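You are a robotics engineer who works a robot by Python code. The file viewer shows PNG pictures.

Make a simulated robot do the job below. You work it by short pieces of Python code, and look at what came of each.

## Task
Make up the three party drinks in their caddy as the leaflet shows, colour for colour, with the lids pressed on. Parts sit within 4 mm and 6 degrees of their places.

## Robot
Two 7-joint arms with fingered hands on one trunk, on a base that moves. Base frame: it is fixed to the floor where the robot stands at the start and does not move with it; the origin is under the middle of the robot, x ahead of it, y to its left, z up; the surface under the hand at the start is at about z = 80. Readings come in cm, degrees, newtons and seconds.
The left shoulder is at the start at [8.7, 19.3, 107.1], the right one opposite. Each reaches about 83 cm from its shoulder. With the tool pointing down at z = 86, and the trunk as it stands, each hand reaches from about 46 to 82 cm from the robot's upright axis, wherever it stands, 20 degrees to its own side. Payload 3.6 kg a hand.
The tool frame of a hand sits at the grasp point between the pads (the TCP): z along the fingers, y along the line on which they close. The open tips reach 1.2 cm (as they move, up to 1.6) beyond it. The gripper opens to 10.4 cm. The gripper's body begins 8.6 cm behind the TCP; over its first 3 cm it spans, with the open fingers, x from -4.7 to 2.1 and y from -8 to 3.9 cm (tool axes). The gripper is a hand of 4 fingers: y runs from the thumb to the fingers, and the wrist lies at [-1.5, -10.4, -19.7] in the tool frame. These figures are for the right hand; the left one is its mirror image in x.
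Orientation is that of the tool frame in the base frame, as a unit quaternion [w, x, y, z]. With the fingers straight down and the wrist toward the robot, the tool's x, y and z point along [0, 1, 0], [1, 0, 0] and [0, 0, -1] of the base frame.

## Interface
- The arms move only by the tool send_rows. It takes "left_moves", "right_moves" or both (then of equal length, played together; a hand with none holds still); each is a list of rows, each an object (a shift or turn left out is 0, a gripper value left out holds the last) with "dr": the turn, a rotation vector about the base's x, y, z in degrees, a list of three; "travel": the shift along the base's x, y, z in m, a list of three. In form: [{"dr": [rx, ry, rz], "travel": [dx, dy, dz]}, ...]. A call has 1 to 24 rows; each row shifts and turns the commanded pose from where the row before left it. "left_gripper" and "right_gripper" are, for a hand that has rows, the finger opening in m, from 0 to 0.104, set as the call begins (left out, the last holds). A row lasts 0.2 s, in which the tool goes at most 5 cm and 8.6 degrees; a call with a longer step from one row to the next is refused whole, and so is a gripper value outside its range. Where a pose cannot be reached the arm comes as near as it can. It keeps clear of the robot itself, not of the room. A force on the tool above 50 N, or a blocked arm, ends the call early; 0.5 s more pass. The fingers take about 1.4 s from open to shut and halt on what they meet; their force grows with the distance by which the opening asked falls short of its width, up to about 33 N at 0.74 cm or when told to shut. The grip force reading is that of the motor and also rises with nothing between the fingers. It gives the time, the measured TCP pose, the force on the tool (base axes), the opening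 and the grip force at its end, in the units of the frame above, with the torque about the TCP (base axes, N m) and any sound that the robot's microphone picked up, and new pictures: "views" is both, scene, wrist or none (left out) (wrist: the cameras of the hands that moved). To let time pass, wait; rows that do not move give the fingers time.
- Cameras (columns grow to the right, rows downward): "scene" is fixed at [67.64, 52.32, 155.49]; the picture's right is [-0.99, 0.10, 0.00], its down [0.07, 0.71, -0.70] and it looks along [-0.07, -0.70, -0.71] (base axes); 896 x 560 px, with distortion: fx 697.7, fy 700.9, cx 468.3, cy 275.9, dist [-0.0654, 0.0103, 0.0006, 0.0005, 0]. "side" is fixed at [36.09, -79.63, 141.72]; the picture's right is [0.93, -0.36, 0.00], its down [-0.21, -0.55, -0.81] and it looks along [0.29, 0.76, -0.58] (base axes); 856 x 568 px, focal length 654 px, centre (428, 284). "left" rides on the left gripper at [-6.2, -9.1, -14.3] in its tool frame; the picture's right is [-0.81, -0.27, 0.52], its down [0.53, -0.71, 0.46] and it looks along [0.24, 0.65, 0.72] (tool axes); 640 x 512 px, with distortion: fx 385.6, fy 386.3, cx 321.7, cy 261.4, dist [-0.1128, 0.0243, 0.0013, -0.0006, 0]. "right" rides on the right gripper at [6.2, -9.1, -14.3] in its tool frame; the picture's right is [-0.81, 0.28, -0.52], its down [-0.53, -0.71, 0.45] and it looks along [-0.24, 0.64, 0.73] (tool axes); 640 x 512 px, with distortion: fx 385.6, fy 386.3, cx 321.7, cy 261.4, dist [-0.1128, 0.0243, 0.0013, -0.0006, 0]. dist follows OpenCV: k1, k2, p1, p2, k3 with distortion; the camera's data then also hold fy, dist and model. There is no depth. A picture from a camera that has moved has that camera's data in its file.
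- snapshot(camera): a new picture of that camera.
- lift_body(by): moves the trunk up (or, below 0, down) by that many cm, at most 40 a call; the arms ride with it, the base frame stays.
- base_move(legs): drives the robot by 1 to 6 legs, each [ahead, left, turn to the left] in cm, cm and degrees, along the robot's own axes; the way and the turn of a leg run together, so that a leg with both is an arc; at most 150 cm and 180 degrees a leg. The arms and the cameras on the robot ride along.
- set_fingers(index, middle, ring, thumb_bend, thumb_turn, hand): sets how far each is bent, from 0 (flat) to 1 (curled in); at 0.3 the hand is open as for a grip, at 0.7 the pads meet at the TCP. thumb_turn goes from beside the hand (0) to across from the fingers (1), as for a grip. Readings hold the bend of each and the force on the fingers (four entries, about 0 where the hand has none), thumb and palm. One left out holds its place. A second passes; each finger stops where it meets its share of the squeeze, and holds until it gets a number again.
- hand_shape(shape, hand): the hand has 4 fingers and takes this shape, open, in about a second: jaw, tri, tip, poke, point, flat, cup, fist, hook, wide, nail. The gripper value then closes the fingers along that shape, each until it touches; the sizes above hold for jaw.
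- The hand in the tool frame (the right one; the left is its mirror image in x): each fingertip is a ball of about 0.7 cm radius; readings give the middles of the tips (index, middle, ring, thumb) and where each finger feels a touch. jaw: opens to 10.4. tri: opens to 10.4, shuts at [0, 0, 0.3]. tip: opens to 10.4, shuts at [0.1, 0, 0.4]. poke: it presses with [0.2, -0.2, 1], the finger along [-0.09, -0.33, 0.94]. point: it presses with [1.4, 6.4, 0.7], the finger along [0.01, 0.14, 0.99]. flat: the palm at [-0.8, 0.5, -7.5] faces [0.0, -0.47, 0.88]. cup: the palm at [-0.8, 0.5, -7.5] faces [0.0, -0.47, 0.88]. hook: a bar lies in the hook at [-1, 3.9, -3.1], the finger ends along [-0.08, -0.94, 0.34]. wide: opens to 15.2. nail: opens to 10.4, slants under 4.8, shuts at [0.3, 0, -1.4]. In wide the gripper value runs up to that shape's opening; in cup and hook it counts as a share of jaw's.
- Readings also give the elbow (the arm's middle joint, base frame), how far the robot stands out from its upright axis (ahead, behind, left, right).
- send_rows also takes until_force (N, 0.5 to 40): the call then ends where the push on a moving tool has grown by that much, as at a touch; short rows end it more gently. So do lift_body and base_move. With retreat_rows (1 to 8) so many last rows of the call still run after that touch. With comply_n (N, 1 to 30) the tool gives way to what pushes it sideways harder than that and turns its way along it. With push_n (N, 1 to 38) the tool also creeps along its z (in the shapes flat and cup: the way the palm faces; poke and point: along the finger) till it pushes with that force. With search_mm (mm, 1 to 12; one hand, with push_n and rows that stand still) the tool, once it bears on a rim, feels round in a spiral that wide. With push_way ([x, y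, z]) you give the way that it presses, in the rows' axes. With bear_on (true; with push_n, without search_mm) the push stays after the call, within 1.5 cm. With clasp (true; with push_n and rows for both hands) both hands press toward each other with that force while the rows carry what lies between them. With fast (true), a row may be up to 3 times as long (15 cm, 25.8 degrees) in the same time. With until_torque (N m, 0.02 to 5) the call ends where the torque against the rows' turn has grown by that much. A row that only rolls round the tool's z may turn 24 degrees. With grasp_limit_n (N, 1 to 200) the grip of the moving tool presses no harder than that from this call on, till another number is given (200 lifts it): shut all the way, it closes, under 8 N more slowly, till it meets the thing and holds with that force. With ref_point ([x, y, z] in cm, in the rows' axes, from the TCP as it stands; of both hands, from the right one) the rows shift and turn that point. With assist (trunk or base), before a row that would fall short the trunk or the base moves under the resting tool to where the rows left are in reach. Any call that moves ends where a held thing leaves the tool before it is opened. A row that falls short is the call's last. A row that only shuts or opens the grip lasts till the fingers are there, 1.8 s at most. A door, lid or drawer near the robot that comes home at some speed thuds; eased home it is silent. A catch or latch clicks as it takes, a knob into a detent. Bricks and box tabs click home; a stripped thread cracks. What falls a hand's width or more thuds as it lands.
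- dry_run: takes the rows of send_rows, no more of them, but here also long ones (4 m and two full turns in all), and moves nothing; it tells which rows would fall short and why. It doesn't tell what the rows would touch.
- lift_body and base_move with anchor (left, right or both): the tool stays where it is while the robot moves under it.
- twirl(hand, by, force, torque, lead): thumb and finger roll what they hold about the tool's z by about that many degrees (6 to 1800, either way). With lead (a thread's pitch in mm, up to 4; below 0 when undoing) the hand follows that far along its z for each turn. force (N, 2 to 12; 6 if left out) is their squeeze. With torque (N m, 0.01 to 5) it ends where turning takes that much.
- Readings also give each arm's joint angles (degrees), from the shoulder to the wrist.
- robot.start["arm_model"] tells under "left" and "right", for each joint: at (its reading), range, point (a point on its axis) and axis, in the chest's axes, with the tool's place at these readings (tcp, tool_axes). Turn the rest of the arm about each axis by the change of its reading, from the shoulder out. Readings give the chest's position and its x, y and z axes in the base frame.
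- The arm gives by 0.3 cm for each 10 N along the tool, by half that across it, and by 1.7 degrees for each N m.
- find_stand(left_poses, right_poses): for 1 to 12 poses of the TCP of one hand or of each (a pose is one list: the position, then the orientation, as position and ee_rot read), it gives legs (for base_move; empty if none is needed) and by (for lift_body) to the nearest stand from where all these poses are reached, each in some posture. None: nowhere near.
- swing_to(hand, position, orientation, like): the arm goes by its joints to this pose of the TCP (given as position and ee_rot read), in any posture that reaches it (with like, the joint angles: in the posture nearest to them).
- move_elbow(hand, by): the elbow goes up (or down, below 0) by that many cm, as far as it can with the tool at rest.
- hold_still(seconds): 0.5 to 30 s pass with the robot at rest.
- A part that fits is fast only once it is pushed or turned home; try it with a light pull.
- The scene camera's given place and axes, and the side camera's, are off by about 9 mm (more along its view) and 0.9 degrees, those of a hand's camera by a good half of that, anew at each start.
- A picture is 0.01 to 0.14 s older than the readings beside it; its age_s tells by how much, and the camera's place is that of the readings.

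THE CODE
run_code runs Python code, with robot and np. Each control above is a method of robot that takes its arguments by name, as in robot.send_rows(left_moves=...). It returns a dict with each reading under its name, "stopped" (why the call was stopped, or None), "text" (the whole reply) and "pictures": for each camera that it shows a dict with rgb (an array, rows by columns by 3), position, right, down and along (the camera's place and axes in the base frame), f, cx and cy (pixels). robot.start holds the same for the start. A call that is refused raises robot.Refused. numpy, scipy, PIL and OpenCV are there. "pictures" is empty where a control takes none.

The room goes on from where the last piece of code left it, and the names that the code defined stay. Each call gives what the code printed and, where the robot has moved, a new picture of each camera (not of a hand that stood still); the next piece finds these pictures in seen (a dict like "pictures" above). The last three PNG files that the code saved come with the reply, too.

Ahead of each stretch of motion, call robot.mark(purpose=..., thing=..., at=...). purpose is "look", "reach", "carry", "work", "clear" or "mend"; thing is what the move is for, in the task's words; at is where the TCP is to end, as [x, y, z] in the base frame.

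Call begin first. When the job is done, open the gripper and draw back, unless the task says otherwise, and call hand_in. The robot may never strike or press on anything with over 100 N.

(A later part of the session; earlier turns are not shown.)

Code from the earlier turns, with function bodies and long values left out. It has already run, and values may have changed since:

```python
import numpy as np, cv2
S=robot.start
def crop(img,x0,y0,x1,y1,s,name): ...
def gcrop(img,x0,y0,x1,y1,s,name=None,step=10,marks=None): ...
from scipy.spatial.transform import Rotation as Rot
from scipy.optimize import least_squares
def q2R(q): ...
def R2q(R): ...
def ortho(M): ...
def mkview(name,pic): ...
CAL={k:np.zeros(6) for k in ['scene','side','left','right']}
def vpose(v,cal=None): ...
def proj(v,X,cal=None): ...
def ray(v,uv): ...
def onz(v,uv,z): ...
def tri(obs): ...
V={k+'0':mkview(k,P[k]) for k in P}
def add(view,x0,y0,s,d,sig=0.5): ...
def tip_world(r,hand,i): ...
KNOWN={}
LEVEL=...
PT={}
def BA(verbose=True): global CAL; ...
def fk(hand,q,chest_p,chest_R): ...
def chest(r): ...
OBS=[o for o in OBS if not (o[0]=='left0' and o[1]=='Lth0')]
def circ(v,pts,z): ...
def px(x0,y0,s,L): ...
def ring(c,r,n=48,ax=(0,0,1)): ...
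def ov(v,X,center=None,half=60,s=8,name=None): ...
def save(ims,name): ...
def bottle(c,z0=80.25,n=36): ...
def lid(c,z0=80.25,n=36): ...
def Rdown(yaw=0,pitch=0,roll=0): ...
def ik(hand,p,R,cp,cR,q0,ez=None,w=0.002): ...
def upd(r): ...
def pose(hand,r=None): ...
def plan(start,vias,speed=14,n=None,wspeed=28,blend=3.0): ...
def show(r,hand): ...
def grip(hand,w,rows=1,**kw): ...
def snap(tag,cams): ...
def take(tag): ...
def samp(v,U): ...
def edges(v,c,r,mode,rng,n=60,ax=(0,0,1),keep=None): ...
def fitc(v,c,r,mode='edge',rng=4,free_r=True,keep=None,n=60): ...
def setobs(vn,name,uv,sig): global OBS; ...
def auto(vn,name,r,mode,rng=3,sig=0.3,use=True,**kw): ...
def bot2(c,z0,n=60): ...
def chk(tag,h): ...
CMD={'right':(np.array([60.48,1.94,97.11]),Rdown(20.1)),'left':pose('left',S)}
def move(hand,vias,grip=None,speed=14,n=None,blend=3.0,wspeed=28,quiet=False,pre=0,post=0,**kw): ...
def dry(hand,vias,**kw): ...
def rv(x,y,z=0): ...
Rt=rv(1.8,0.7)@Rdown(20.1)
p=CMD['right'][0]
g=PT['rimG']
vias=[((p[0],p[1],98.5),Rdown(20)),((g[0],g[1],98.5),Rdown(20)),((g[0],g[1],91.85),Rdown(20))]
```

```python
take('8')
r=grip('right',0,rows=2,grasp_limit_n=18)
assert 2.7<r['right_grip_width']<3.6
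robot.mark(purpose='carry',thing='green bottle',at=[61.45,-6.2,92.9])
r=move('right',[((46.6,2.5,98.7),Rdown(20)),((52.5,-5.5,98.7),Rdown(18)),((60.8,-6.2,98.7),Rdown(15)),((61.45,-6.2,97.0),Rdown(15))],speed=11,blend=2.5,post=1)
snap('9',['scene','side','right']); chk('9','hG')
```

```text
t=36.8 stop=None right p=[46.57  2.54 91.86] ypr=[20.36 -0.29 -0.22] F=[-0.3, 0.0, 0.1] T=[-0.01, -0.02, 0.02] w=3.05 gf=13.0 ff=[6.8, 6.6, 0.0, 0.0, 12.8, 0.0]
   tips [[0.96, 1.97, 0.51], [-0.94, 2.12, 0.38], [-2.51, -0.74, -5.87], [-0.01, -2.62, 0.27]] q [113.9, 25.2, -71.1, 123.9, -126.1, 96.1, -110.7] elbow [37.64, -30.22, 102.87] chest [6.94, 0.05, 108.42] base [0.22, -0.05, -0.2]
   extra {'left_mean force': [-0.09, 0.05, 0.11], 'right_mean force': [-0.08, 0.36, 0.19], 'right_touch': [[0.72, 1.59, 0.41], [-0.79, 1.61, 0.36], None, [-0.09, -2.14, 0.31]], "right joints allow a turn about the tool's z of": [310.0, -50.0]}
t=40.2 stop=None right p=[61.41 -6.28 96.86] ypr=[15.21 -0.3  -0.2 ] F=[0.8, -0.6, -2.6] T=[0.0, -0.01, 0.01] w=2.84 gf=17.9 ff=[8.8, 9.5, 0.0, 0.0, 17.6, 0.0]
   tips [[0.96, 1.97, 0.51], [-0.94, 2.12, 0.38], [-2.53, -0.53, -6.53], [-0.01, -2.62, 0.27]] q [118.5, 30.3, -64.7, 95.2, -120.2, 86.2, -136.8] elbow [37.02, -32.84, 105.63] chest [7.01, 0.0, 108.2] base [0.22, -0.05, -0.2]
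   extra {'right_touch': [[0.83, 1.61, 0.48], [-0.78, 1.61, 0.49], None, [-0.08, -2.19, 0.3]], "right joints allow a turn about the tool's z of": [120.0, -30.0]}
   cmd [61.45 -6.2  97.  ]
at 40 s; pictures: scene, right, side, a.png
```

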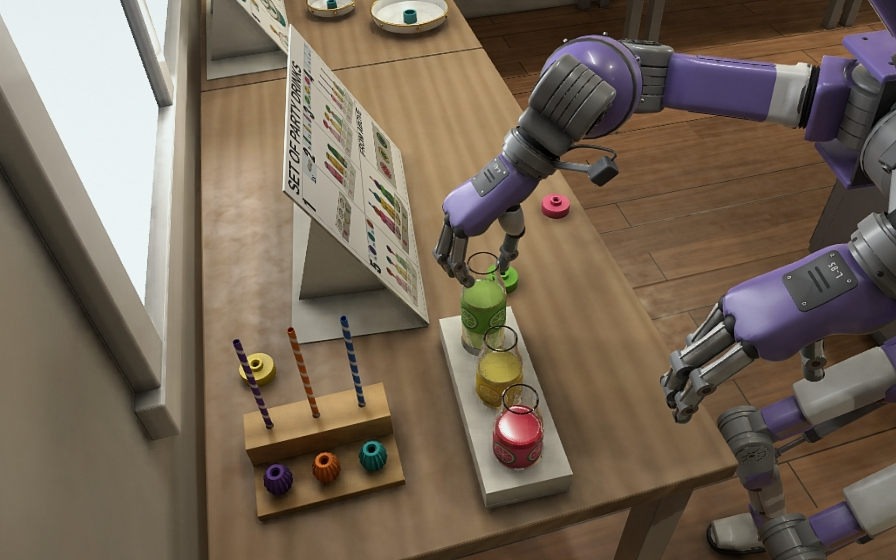

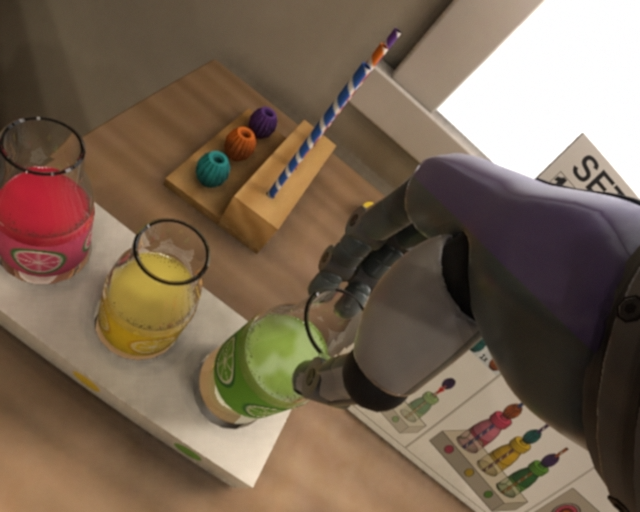

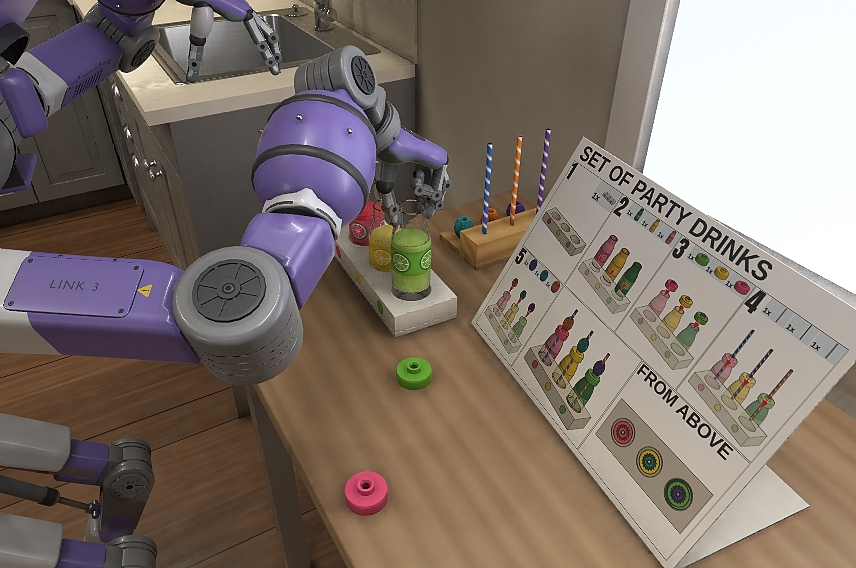

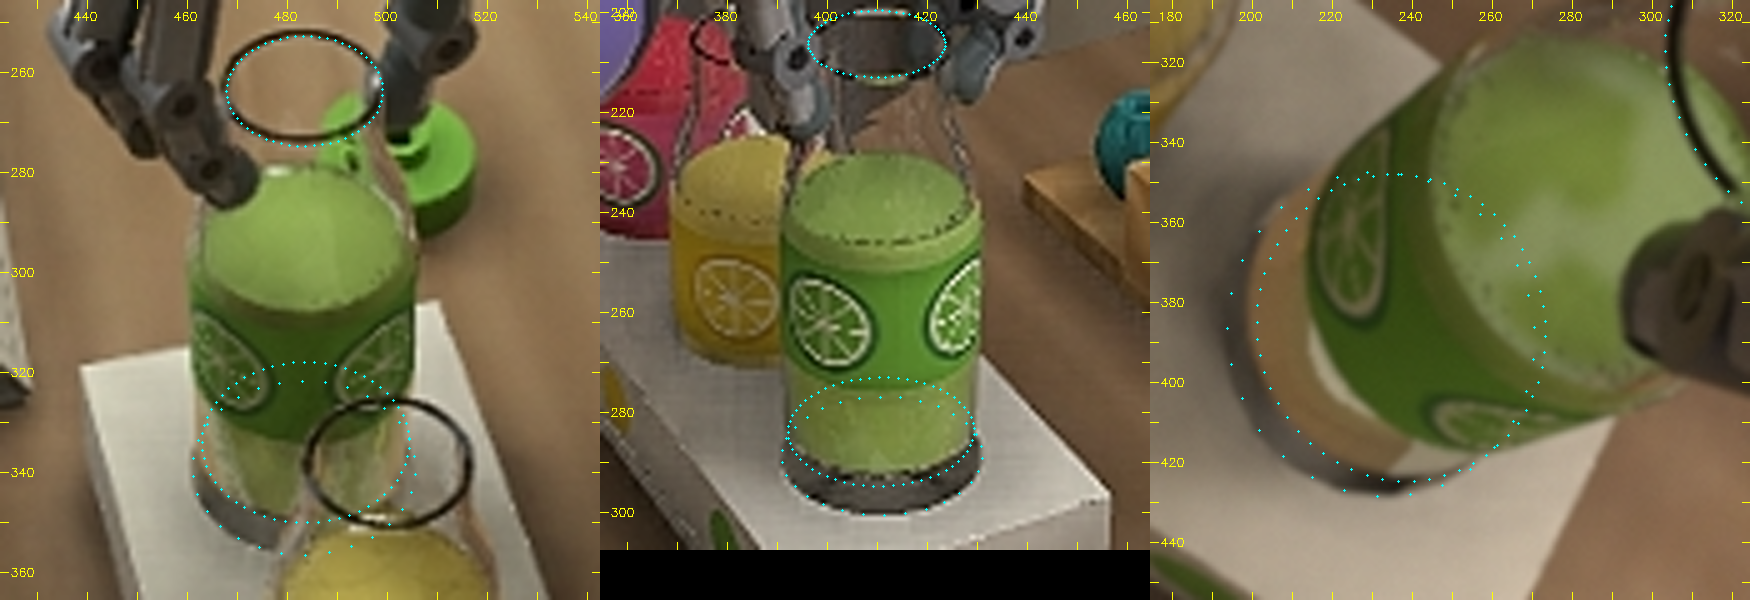

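```python
r=move('right',[((61.47,-6.22,92.2),Rdown(15))],speed=3,until_force=4)
assert r['right_position'][2]<93.3
robot.mark(purpose='clear',thing='green bottle',at=[61.4,-6.2,97])
r=grip('right',6.6)
p=CMD['right'][0]; g=PT['lidG']
robot.mark(purpose='reach',thing='green lid',at=[g[0],g[1],81.5])
vias=[((p[0],p[1],97.8),Rdown(15)),((g[0]+0.5,g[1]+2,97.8),Rdown(15)),((g[0],g[1],85),Rdown(15))]
dry('right',vias+[((g[0],g[1],81.5),Rdown(15))])
r=move('right',vias,speed=13,blend=2.5,post=1)
```

```text
t=43.1 stop=stopped in row 11 (right hand): the force on the tool changed by as much as was asked; the commanded pose now lies on the row's line, as far along as the tool got right p=[61.61 -5.91 92.89] ypr=[15.21 -0.3  -0.2 ] F=[0.8, 0.4, -0.9] T=[-0.03, -0.01, -0.03] w=2.85 gf=18.0 ff=[8.8, 9.7, 0.1, 0.0, 18.0, 0.1]
   tips [[0.96, 1.97, 0.51], [-0.94, 2.12, 0.38], [-2.53, -0.53, -6.53], [-0.01, -2.62, 0.27]] q [114.6, 31.2, -66.7, 96.6, -123.4, 82.7, -135.5] elbow [36.21, -32.93, 103.54] chest [6.99, 0.01, 108.21] base [0.22, -0.05, -0.2]
   extra {'right_touch': [[0.87, 1.59, 0.35], [-0.83, 1.56, 0.37], None, [-0.13, -2.11, 0.3]], "right joints allow a turn about the tool's z of": [120.0, -30.0], 'stopped in row 11 (right hand)': "the force on the tool changed by as much as was asked; the commanded pose now lies on the row's line, as far along as the tool got"}
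   cmd [61.61 -5.91 92.89]
t=44.7 stop=None right p=[61.42 -6.11 92.94] ypr=[15.21 -0.39 -0.13] F=[0.1, -0.6, 0.0] T=[0.0, -0.03, 0.0] w=6.71 gf=0.1 ff=[0.0, 0.1, 0.2, 0.0, 0.0, 0.0]
   tips [[0.95, 3.95, 0.39], [-0.84, 4.05, 0.43], [-2.52, -0.67, -5.52], [-0.04, -4.07, 0.33]] q [114.6, 31.4, -66.7, 96.9, -123.3, 82.7, -135.4] elbow [36.52, -33.25, 103.68] chest [6.99, 0.01, 108.21] base [0.22, -0.05, -0.2]
   extra {'left_mean force': [-0.06, 0.09, 0.19], 'right_mean force': [-0.02, 0.15, 0.08], "right joints allow a turn about the tool's z of": [120.0, -30.0]}
every row is in reach
right fingertips at the last pose, as now bent (base frame): [[60.5, -18.1, 81.1], [60.9, -19.8, 81.1], [56.8, -22.6, 87.1], [52.9, -21.1, 81.1]]
t=47.8 stop=None right p=[ 56.94 -20.04  84.98] ypr=[15.21 -0.23 -0.11] F=[0.0, 0.7, 0.6] T=[-0.02, 0.0, 0.03] w=6.7 gf=0.2 ff=[0.0, 0.0, 0.1, 0.0, 0.0, 0.1]
   tips [[0.95, 3.95, 0.39], [-0.84, 4.05, 0.43], [-2.52, -0.67, -5.52], [-0.04, -4.07, 0.33]] q [99.5, 57.2, -63.5, 110.9, -122.3, 69.0, -143.2] elbow [26.51, -44.19, 100.09] chest [6.99, 0.01, 108.21] base [0.22, -0.05, -0.2]
   extra {"right joints allow a turn about the tool's z of": [330.0, -20.0]}
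   cmd [ 57.04 -19.81  85.  ]
at 48 s; pictures: scene, right, side
```

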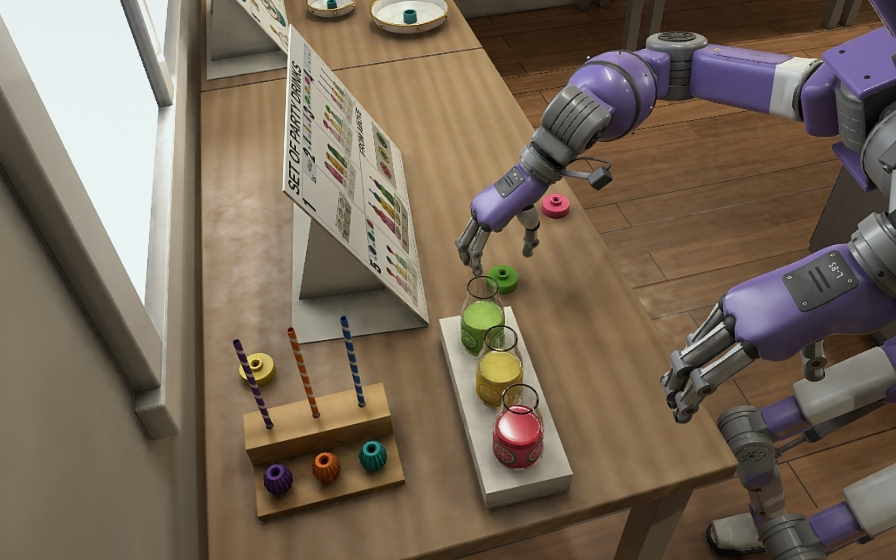

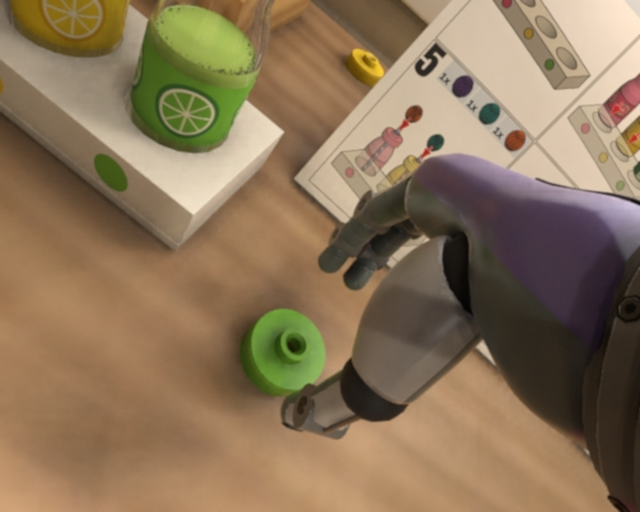

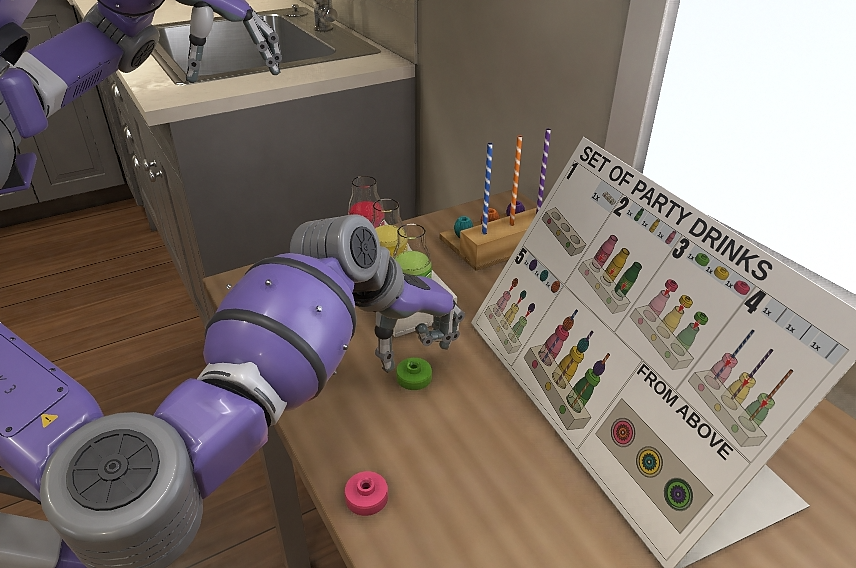

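```python
take('10')
CMD['right']=(pose('right')[0],CMD['right'][1])
def move(hand,vias,grip=None,speed=14,n=None,blend=3.0,wspeed=28,quiet=False,pre=0,post=0,**kw):
    rows,Pp,RR=plan(CMD[hand],vias,speed,n,wspeed,blend)
    rows=[{} for _ in range(pre)]+rows+[{} for _ in range(post)]
    a={hand+'_moves':rows}
    if grip is not None: a[hand+'_gripper']=grip/100
    r=upd(robot.send_rows(**a,**kw))
    CMD[hand]=(Pp[-1].copy(),RR[-1].copy())
    if r['stopped']:
        m=pose(hand)[0]; best=None
        for i in range(len(Pp)-1):
            d=Pp[i+1]-Pp[i]; t=np.clip((m-Pp[i])@d/max(d@d,1e-9),0,1); q=Pp[i]+t*d
            if best is None or np.linalg.norm(q-m)<best[0]: best=(np.linalg.norm(q-m),q,RR[i+1] if t>.5 else RR[i])
        CMD[hand]=(best[1],best[2])
    if not quiet: show(r,hand); print('   cmd',CMD[hand][0])
    return r
PT['rY']=np.array([60.4,2.0,93.83]);PT['rG']=np.array([61.4,-6.1,93.83])
for vn in('scene10','side10','right9'): auto(vn,'rY',1.82,'ridge',rng=3 if vn[0]=='s' else 6)
for vn in('scene10','side10'): auto(vn,'rG',1.82,'ridge',rng=3)
for vn in('scene10','right9','right7','right6'): auto(vn,'rP',1.82,'ridge',rng=3 if vn[0]=='s' else 6)
for vn in('right7','right6'): auto(vn,'hG',2.93,'up',rng=4)
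v=V['right10']
gcrop(v['rgb'],230,295,340,405,10,'a.png',marks=proj(v,lid(PT['lidG'],80.2)));
gcrop(v['rgb'],150,30,400,260,5,'b.png',marks=proj(v,np.array([PT[k] for k in['c00','c10','lf0','lidY']])));
```

```text
scene10 rY d [ 0.09 -0.03] r 1.817 n 54 med 0.17
side10 rY d [ 0.06 -0.15] r 1.811 n 36 med 0.18
right9 rY d [ 0.03 -0.02] r 1.833 n 58 med 0.2
scene10 rG d [ 0.13 -0.08] r 1.822 n 59 med 0.19
side10 rG d [ 0.12 -0.23] r 1.82 n 45 med 0.17
scene10 rP d [-0.01  0.01] r 1.806 n 59 med 0.19
right9 rP d [-0.04  0.05] r 1.832 n 44 med 0.19
right7 rP d [-0.17 -0.02] r 1.819 n 53 med 0.2
right6 rP d [-0.06 -0.06] r 1.823 n 60 med 0.2
right7 hG d [-0.13  0.08] r 2.926 n 59 med 0.18
right6 hG d [-0.05 -0.  ] r 2.928 n 60 med 0.19
at 48 s; pictures: a.png, b.png
```

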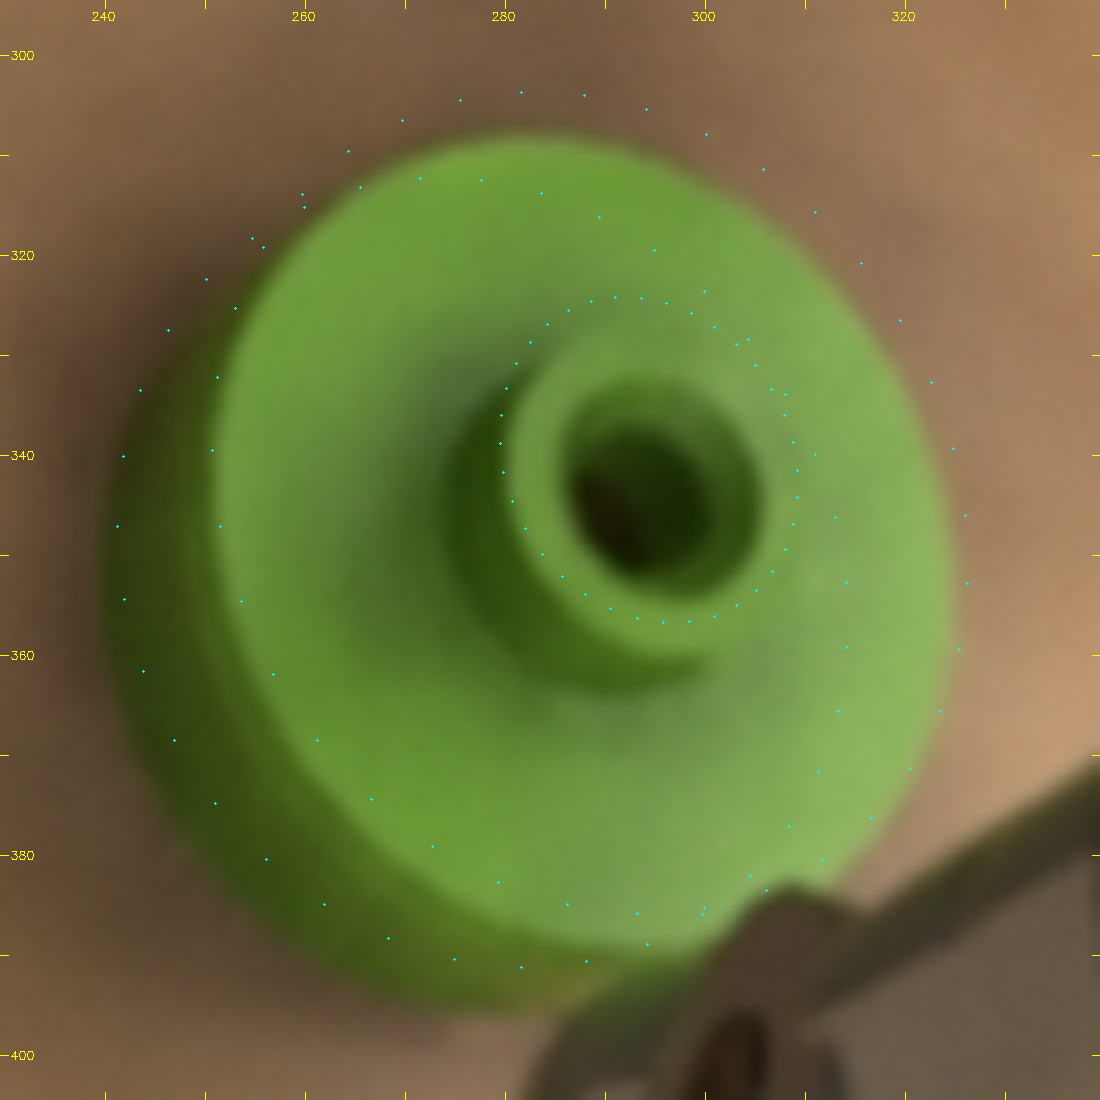

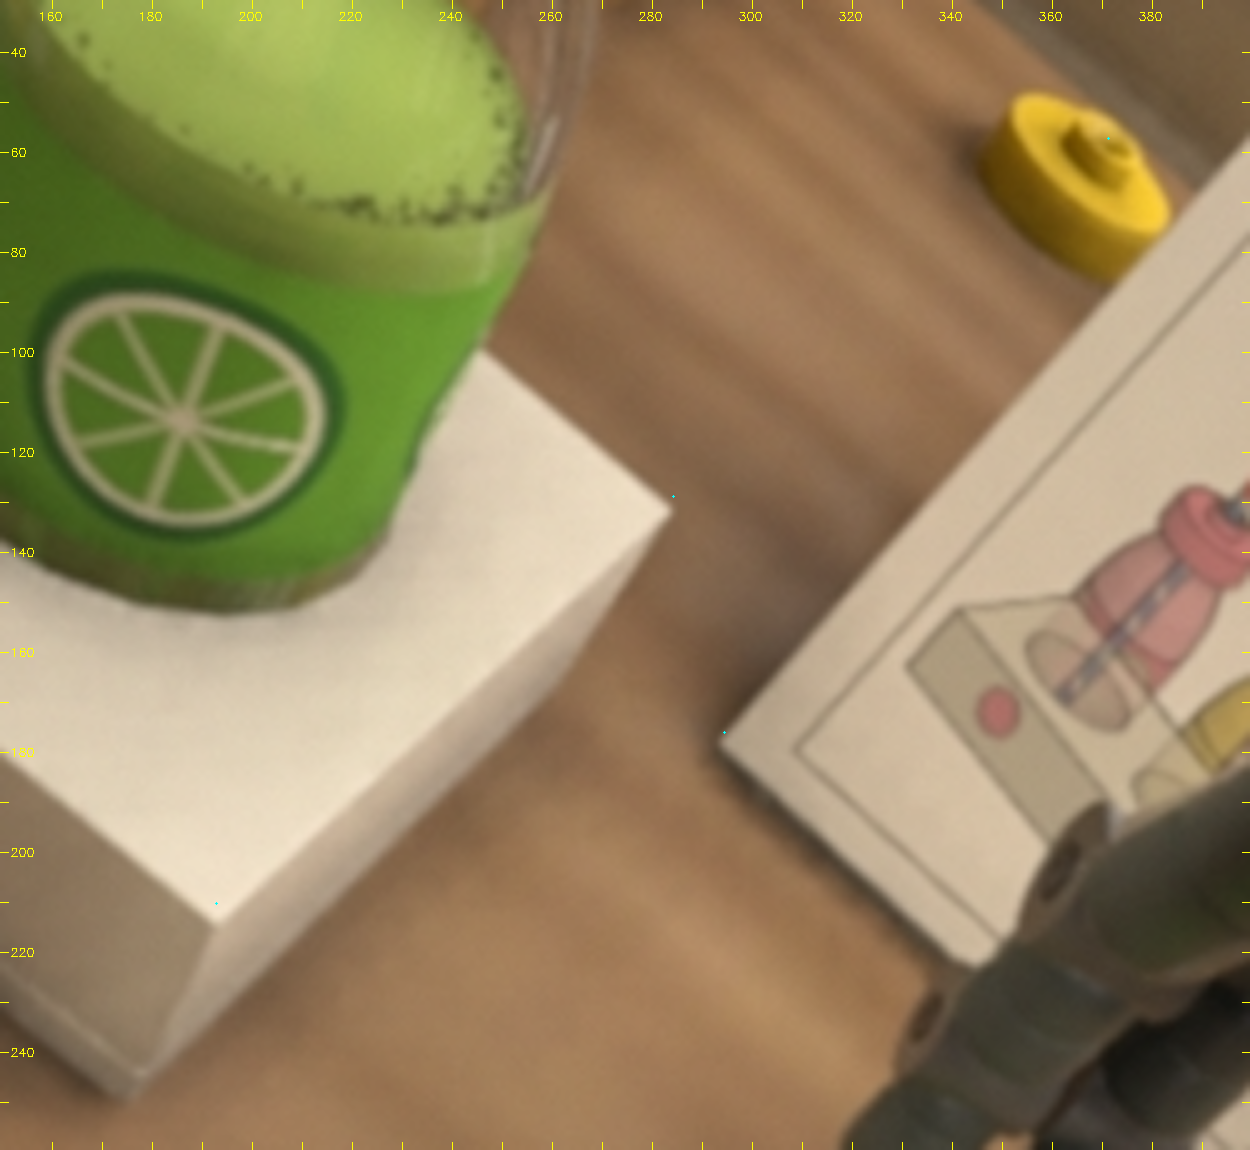

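```python
add('right10',230,295,10,dict(lidG=(663,488)),0.4)
add('right10',150,30,5,dict(c00=(217,924),c10=(673,511),lf0=(719,744),lidY=(1106,143)),0.6)
LEVEL.append(['rP','rY','rG'])
def vpose(v,cal=None):
    c=(cal or CAL)[v['cam']]+((cal or {}).get(id(v),v.get('nu',np.zeros(6))))
    return v['R']@Rot.from_rotvec(np.radians(c[3:])).as_matrix(), v['p']+v['R']@c[:3]
def BA(verbose=False):
    names=sorted({o[1] for o in OBS})
    for n in names:
        if n not in PT: PT[n]=KNOWN[n][0].copy() if n in KNOWN else tri([(V[o[0]],o[2]) for o in OBS if o[1]==n])
    cams=['scene','side','left','right']; byv={}
    for o in OBS: byv.setdefault(o[0],[]).append(o)
    hv=[vn for vn in byv if V[vn]['cam'] in('left','right')]
    x0=np.concatenate([CAL[c] for c in cams]+[V[vn].get('nu',np.zeros(6)) for vn in hv]+[PT[n] for n in names]); o0=24+6*len(hv)
    idx={n:i for i,n in enumerate(names)}
    pre={vn:([idx[o[1]] for o in os_],np.array([o[2] for o in os_]),np.array([o[3] for o in os_])[:,None]) for vn,os_ in byv.items()}
    kn=[n for n in KNOWN if n in idx]
    def res(x,split=False):
        cal={c:x[6*i:6*i+6] for i,c in enumerate(cams)}; X=x[o0:].reshape(-1,3)
        for i,vn in enumerate(hv): cal[id(V[vn])]=x[24+6*i:30+6*i]
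        r=[];info=[]
        for vn,(ii,uv,sg) in pre.items():
            e=proj(V[vn],X[ii],cal)-uv; r.append((e/sg).ravel())
            if split: info+=[(vn,o[1],ee) for o,ee in zip(byv[vn],e)]
        for c in cams: r.append(cal[c]/((1 if c in('scene','side') else 0.6)*np.array([.5,.5,1.3,.55,.55,.55])))
        r.append((x[24:o0].reshape(-1,6)/np.array([.05,.05,.05,.1,.1,.1])).ravel())
        for n in kn: r.append((X[idx[n]]-KNOWN[n][0])/KNOWN[n][1])
        for g in LEVEL:
            z=X[[idx[n] for n in g if n in idx],2]
            if len(z): r.append((z-z.mean())/0.03)
        return info if split else np.concatenate(r)
    s=least_squares(res,x0,loss='soft_l1',f_scale=2,max_nfev=25)
    for i,c in enumerate(cams): CAL[c]=s.x[6*i:6*i+6]
    for i,vn in enumerate(hv): V[vn]['nu']=s.x[24+6*i:30+6*i]
    for n in names: PT[n]=s.x[o0:].reshape(-1,3)[idx[n]].copy()
    inf=res(s.x,True)
    print('rms',round(np.sqrt(np.mean([e@e for _,_,e in inf])),2),'big:',[(a,b,e.round(1).tolist()) for a,b,e in inf if np.linalg.norm(e)>1.2])
    if verbose:
        print(CAL); 
        for vn in hv: print(vn,V[vn]['nu'])
def pts(*ns): print({k:PT[k].round(2).tolist() for k in ns})
BA(True); pts('lidG','lidP','lidY','rP','rY','rG','hP','hY','hG','rimP','Rth0')
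v=V['right10']
for nm,dz,rr,md in[('top',-0.55,2.28,'edge'),('collar hole',0,0.6,'up')]:
    print(nm,fitc(v,PT['lidG']+[0,0,dz],rr,md,3))
gcrop(v['rgb'],230,295,340,405,10,'a.png',marks=proj(v,np.vstack([ring(PT['lidG']+[0,0,dz],rr) for dz,rr in[(0,.6),(0,.88),(-.55,2.28),(-2.0,2.28)]])));
```

```text
rms 0.64 big: [('scene0', 'Rix0', [0.8, 1.1]), ('scene0', 'Lrg0', [0.7, -1.3]), ('side0', 'bO', [-0.9, 0.9]), ('right0', 'Rth0', [1.9, -5.7])]
{'scene': array([-0.53,  0.06,  0.76, -0.04, -0.56,  0.61]), 'side': array([ 0.18,  0.7 ,  1.31, -0.13, -0.22, -0.57]), 'left': array([-0.28,  0.28,  1.83,  0.1 ,  0.17,  0.24]), 'right': array([-0.08,  0.19, -0.74, -0.15, -0.04,  0.17])}
left0 [-0.01  0.01  0.    0.01  0.02  0.02]
right0 [ 0.02  0.02 -0.03  0.01  0.02 -0.02]
right1 [ 0.   -0.    0.01  0.01  0.01 -0.03]
right3 [-0.04  0.04  0.02 -0.05 -0.09  0.04]
right5 [ 0.    0.01  0.01 -0.03  0.01 -0.04]
right9 [ 0.01  0.04  0.02 -0.05  0.03 -0.03]
right7 [ 0.04 -0.01 -0.01 -0.02  0.05  0.04]
right6 [-0.03 -0.01 -0.01  0.01 -0.04  0.  ]
right10 [-0.02 -0.09 -0.01  0.12  0.01  0.07]
{'lidG': [56.9, -19.82, 82.09], 'lidP': [45.9, -35.62, 82.08], 'lidY': [91.54, -6.92, 82.08], 'rP': [59.33, 10.29, 93.74], 'rY': [60.33, 1.96, 93.73], 'rG': [61.4, -6.2, 93.73], 'hP': [59.2, 10.13, 83.91], 'hY': [60.26, 1.98, 83.91], 'hG': [61.31, -6.18, 83.92], 'rimP': [60.2, -33.17, 92.73], 'Rth0': [48.82, -16.04, 110.75]}
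top (array([ 56.8 , -19.8 ,  81.54]), np.float64(2.244754344347235), array([289.66, 347.24]), 58, np.float64(0.16758887149687152))
collar hole (array([ 56.91, -19.83,  82.09]), np.float64(0.6062388338977777), array([295.87, 343.14]), 60, np.float64(0.19432255775755083))
at 48 s; pictures: a.png
```

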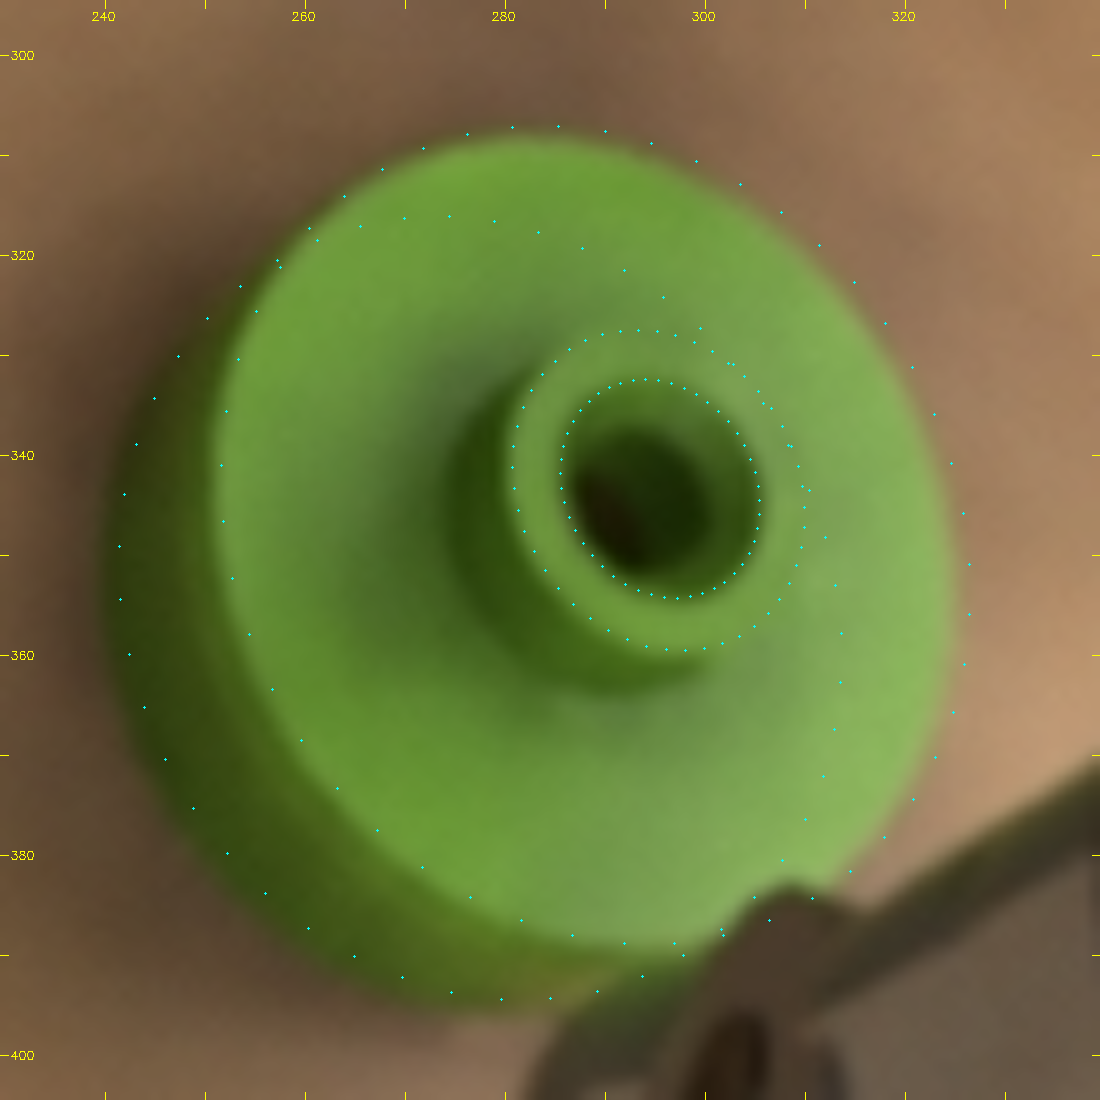

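```python
r=move('right',[((57.0,-19.8,81.3),Rdown(15))],speed=4,until_force=5,post=1)
r=grip('right',0,rows=2,grasp_limit_n=18)
```

```text
t=49.9 stop=None right p=[ 56.92 -19.81  81.15] ypr=[15.11 -0.3  -0.2 ] F=[0.4, -0.3, -0.5] T=[-0.01, 0.01, 0.01] w=6.7 gf=0.1 ff=[0.0, 0.0, 0.1, 0.0, 0.1, 0.0]
   tips [[0.95, 3.95, 0.39], [-0.84, 4.05, 0.43], [-2.52, -0.67, -5.52], [-0.04, -4.07, 0.33]] q [95.5, 56.7, -65.0, 110.1, -126.5, 65.0, -142.0] elbow [25.98, -43.69, 99.12] chest [6.99, 0.01, 108.21] base [0.22, -0.05, -0.2]
   extra {"right joints allow a turn about the tool's z of": [330.0, -20.0]}
   cmd [ 57.  -19.8  81.3]
t=51.6 stop=None right p=[ 56.91 -19.82  81.16] ypr=[15.11 -0.3  -0.2 ] F=[0.2, -0.1, 0.0] T=[-0.02, 0.01, 0.02] w=3.92 gf=14.4 ff=[5.6, 6.4, 0.1, 0.0, 12.4, 0.1]
   tips [[0.91, 2.42, 0.44], [-1.0, 2.32, 0.29], [-2.5, -0.68, -5.86], [0.0, -3.0, 0.33]] q [95.5, 56.7, -65.0, 110.1, -126.5, 65.0, -142.0] elbow [26.27, -44.31, 98.83] chest [6.99, 0.01, 108.21] base [0.22, -0.05, -0.2]
   extra {'left_mean force': [0.22, 0.34, 0.08], 'right_mean force': [-0.12, 0.32, 0.1], 'right_touch': [[0.71, 2.04, 0.41], [-0.72, 1.98, 0.28], None, [0.04, -2.31, 0.3]], "right joints allow a turn about the tool's z of": [330.0, -20.0]}
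at 52 s; pictures: scene, right, side
```

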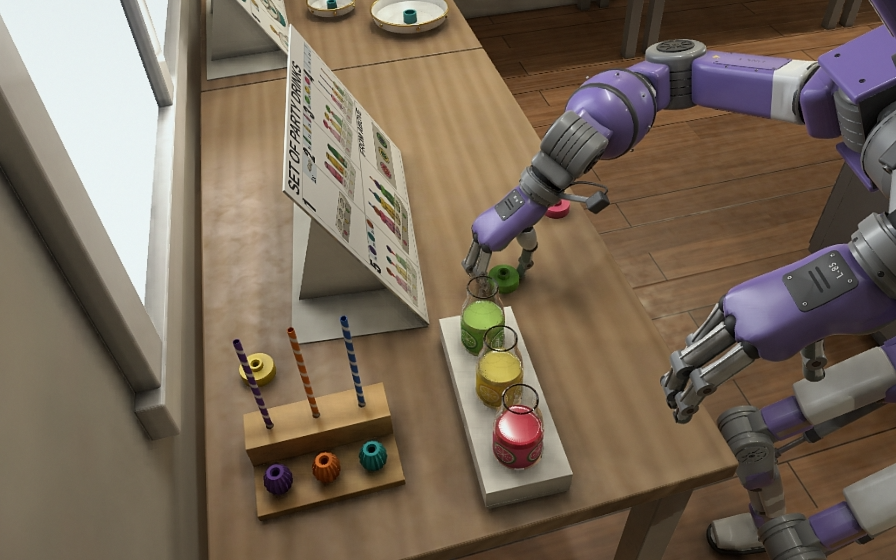

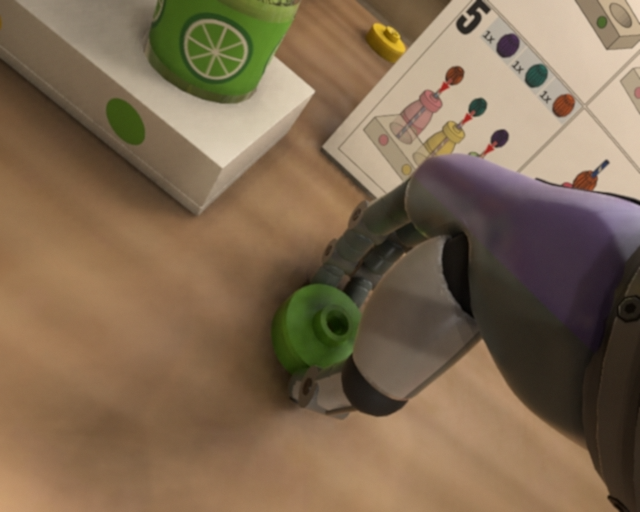

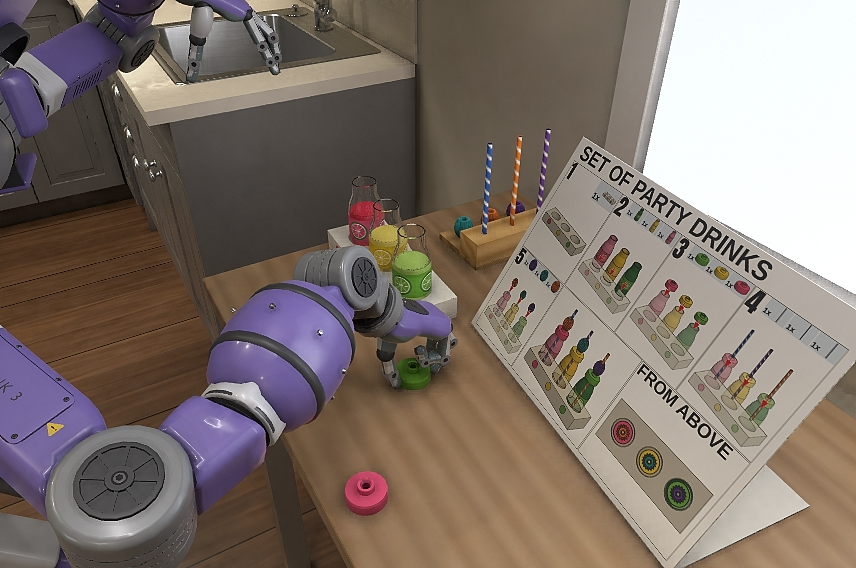

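```python
take('11')
robot.mark(purpose='carry',thing='green lid',at=[61.55,-6.15,93.8])
p=CMD['right'][0]
r=move('right',[((p[0],p[1],86),Rdown(15)),((58,-16.5,97.7),Rdown(15)),((61.3,-7.0,97.7),Rdown(15)),((61.55,-6.15,96.0),Rdown(15))],speed=13,blend=2.5,post=2,grasp_limit_n=28)
```

```text
t=55.0 stop=None right p=[61.41 -6.14 95.82] ypr=[15.11 -0.3  -0.2 ] F=[0.0, -1.0, -0.6] T=[0.0, 0.02, -0.01] w=3.45 gf=22.1 ff=[10.7, 12.0, 0.1, 0.0, 22.3, 0.1]
   tips [[0.89, 2.39, 0.34], [-0.91, 2.3, 0.36], [-2.52, -0.37, -6.55], [-0.05, -2.94, 0.35]] q [117.0, 30.3, -64.3, 95.6, -121.4, 85.9, -136.8] elbow [36.82, -32.58, 104.69] chest [6.99, 0.01, 108.21] base [0.22, -0.05, -0.2]
   extra {'left_mean force': [-0.17, -0.03, 0.25], 'right_mean force': [0.05, -0.04, -0.59], 'right_touch': [[0.68, 1.95, 0.34], [-0.74, 1.98, 0.47], None, [0.03, -2.42, 0.23]], "right joints allow a turn about the tool's z of": [120.0, -30.0]}
   cmd [61.55 -6.15 96.  ]
at 55 s; pictures: scene, right, side
```

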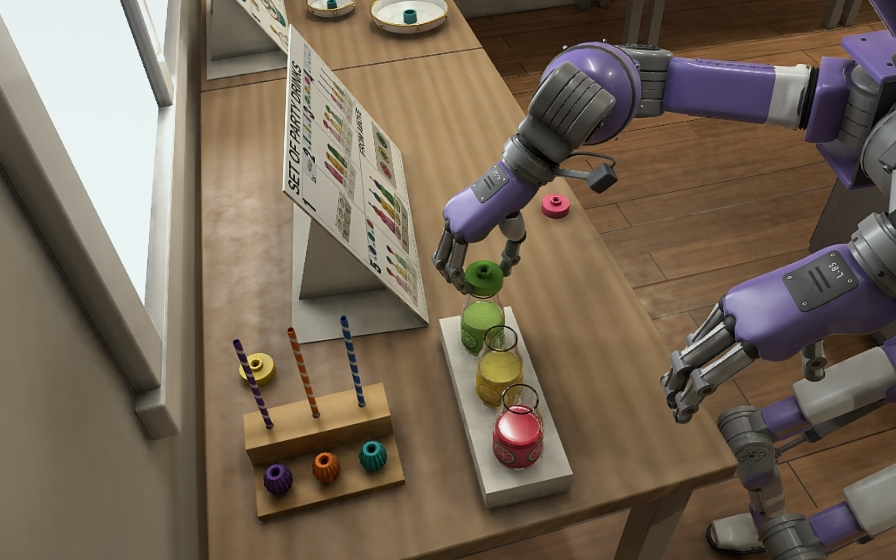

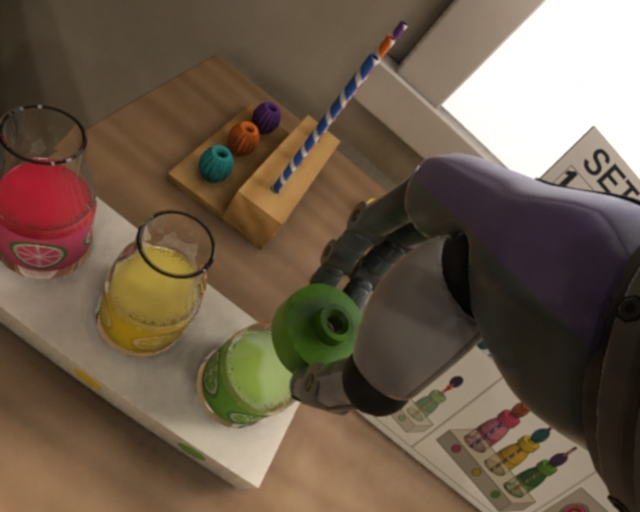

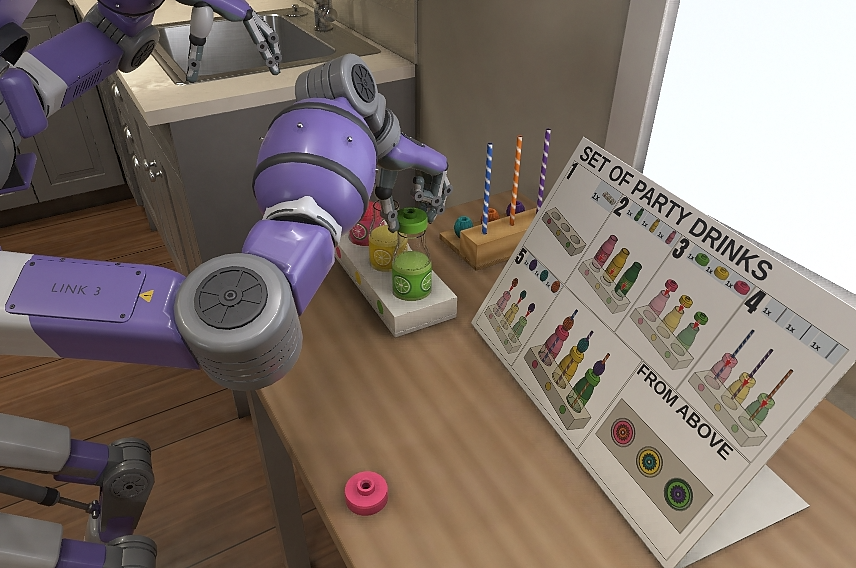

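```python
take('12')
def lidm(c,ax=(0,0,1),n=48):
    ax=np.array(ax,float);ax/=np.linalg.norm(ax)
    return np.vstack([ring(np.array(c)+dz*ax,rr,m,ax) for dz,rr,m in[(0,.6,16),(-.68,2.26,n),(-2.13,2.27,n)]])
def lidcheck(tag,hand,rim,rimname):
    p,R=pose(hand); v=V[hand+tag]
    c0=p+np.array([0,0,0.93])+R@np.array([0,-0.15,0])
    C,rr,uv,n,m=fitc(v,c0,0.6,'up',4); print('hole',C,rr,uv,n,m)
    return C
C=lidcheck('12','right',None,None)
v=V['right11']; print(fitc(v,PT['lidG'],0.6,'up',4))
X=np.vstack([lidm(C),ring(PT['rG'],1.82,30)])
save([ov(V['scene12'],X,half=32,s=9),ov(V['side12'],X,half=32,s=9),ov(V['right12'],X,half=72,s=4)],'a.png')
```

```text
hole [61.37 -6.19 96.75] 0.6210165245211265 [337.22 321.4 ] 53 0.2322932850161401
(array([ 56.92, -19.91,  82.09]), np.float64(0.6178519349417361), array([337.14, 321.99]), 60, np.float64(0.17724129368069544))
at 55 s; pictures: a.png
```

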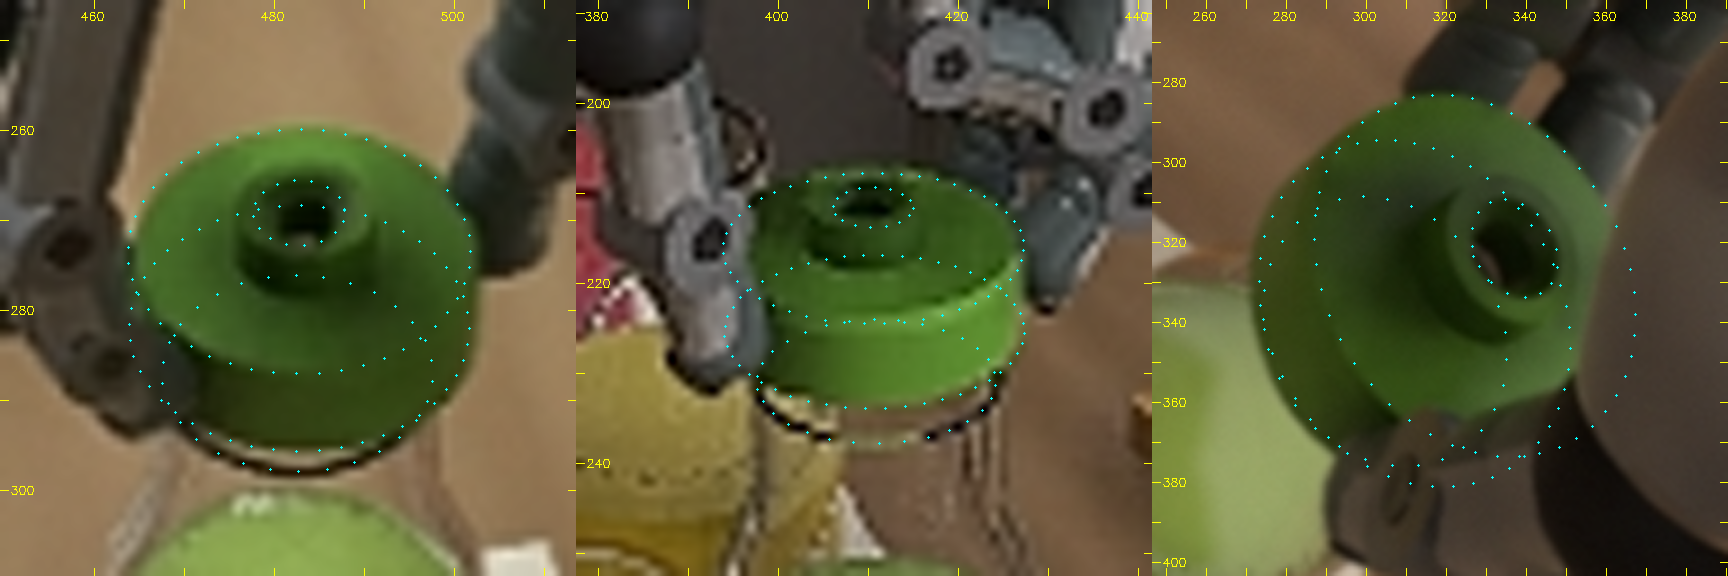

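```python
robot.mark(purpose='work',thing='green lid',at=[61.45,-6.15,93.8])
p=CMD['right'][0]
r=move('right',[((p[0]+0.04,p[1]-0.01,93.3),Rdown(15))],speed=1.5,until_force=6)
print(r['text'])
```

```text
t=57.1 stop=stopped in row 8 (right hand): the force on the tool changed by as much as was asked; the commanded pose now lies on the row's line, as far along as the tool got right p=[61.39 -6.05 94.88] ypr=[15.12 -0.46 -0.22] F=[0.7, 0.2, 0.5] T=[-0.02, -0.02, 0.0] w=3.29 gf=27.8 ff=[14.5, 14.0, 0.1, 0.0, 26.7, 0.0]
   tips [[0.81, 2.43, 0.45], [-0.93, 2.28, 0.29], [-2.52, -0.37, -6.55], [-0.05, -2.94, 0.35]] q [116.0, 30.8, -64.7, 96.2, -122.1, 85.0, -136.4] elbow [36.74, -32.79, 104.05] chest [6.97, 0.01, 108.21] base [0.22, -0.05, -0.2]
   extra {'right_touch': [[0.69, 2.02, 0.45], [-0.83, 1.85, 0.34], None, [-0.04, -2.51, 0.25]], "right joints allow a turn about the tool's z of": [120.0, -30.0], 'stopped in row 8 (right hand)': "the force on the tool changed by as much as was asked; the commanded pose now lies on the row's line, as far along as the tool got"}
   cmd [61.57 -6.15 94.88]
time: 57.1
left_position: [43.35, 20.97, 109.34]
left_ee_rot: [-0.001, 0.707, 0.707, 0.001]
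left_wrist_force: [0.7, -0.2, -0.1]
left_wrist_torque: [-0.02, -0.02, 0.01]
left_grip_width: 10.35
left_grip_force: 0.0
left_shape: jaw
left_bend: [0.3, 0.3, 0.3, 0.3, 0.97]
left_finger forces: [0.0, 0.0, 0.1, 0.0, 0.0, 0.0]
left_fingertips: [[-0.61, 5.75, 0.27], [1.1, 5.9, 0.4], [2.71, 5.97, 0.0], [0.01, -5.89, 0.26]]
left_joint angles: [127.2, 55.4, -42.6, 125.1, 84.3, -115.2, 60.5]
left_elbow: [27.89, 43.76, 110.09]
right_position: [61.39, -6.05, 94.88]
right_ee_rot: [0.004, 0.608, 0.794, 0.002]
right_wrist_force: [0.7, 0.2, 0.5]
right_wrist_torque: [-0.02, -0.02, 0.0]
right_grip_width: 3.29
right_grip_force: 27.8
right_shape: tri
right_bend: [0.57, 0.58, 1.0, 0.55, 1.0]
right_finger forces: [14.5, 14.0, 0.1, 0.0, 26.7, 0.0]
right_fingertips: [[0.81, 2.43, 0.45], [-0.93, 2.28, 0.29], [-2.52, -0.37, -6.55], [-0.05, -2.94, 0.35]]
right_touch: [[0.69, 2.02, 0.45], [-0.83, 1.85, 0.34], -, [-0.04, -2.51, 0.25]]
right_joint angles: [116.0, 30.8, -64.7, 96.2, -122.1, 85.0, -136.4]
right_elbow: [36.74, -32.79, 104.05]
right joints allow a turn about the tool's z of: [120.0, -30.0]
trunk travel left (down, up): [-30.0, 23.6]
robot x, y, heading: [0.22, -0.05, -0.2]
stands out: [67.7, 28.4, 51.4, 40.4]
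chest position: [6.97, 0.01, 108.21]
chest axes: [[0.8267, 0.0, -0.5626], [0.0, 1.0, 0.0], [0.5626, 0.0, 0.8267]]
stopped in row 8 (right hand): the force on the tool changed by as much as was asked; the commanded pose now lies on the row's line, as far along as the tool got
at 57 s; pictures: scene, right, side
```

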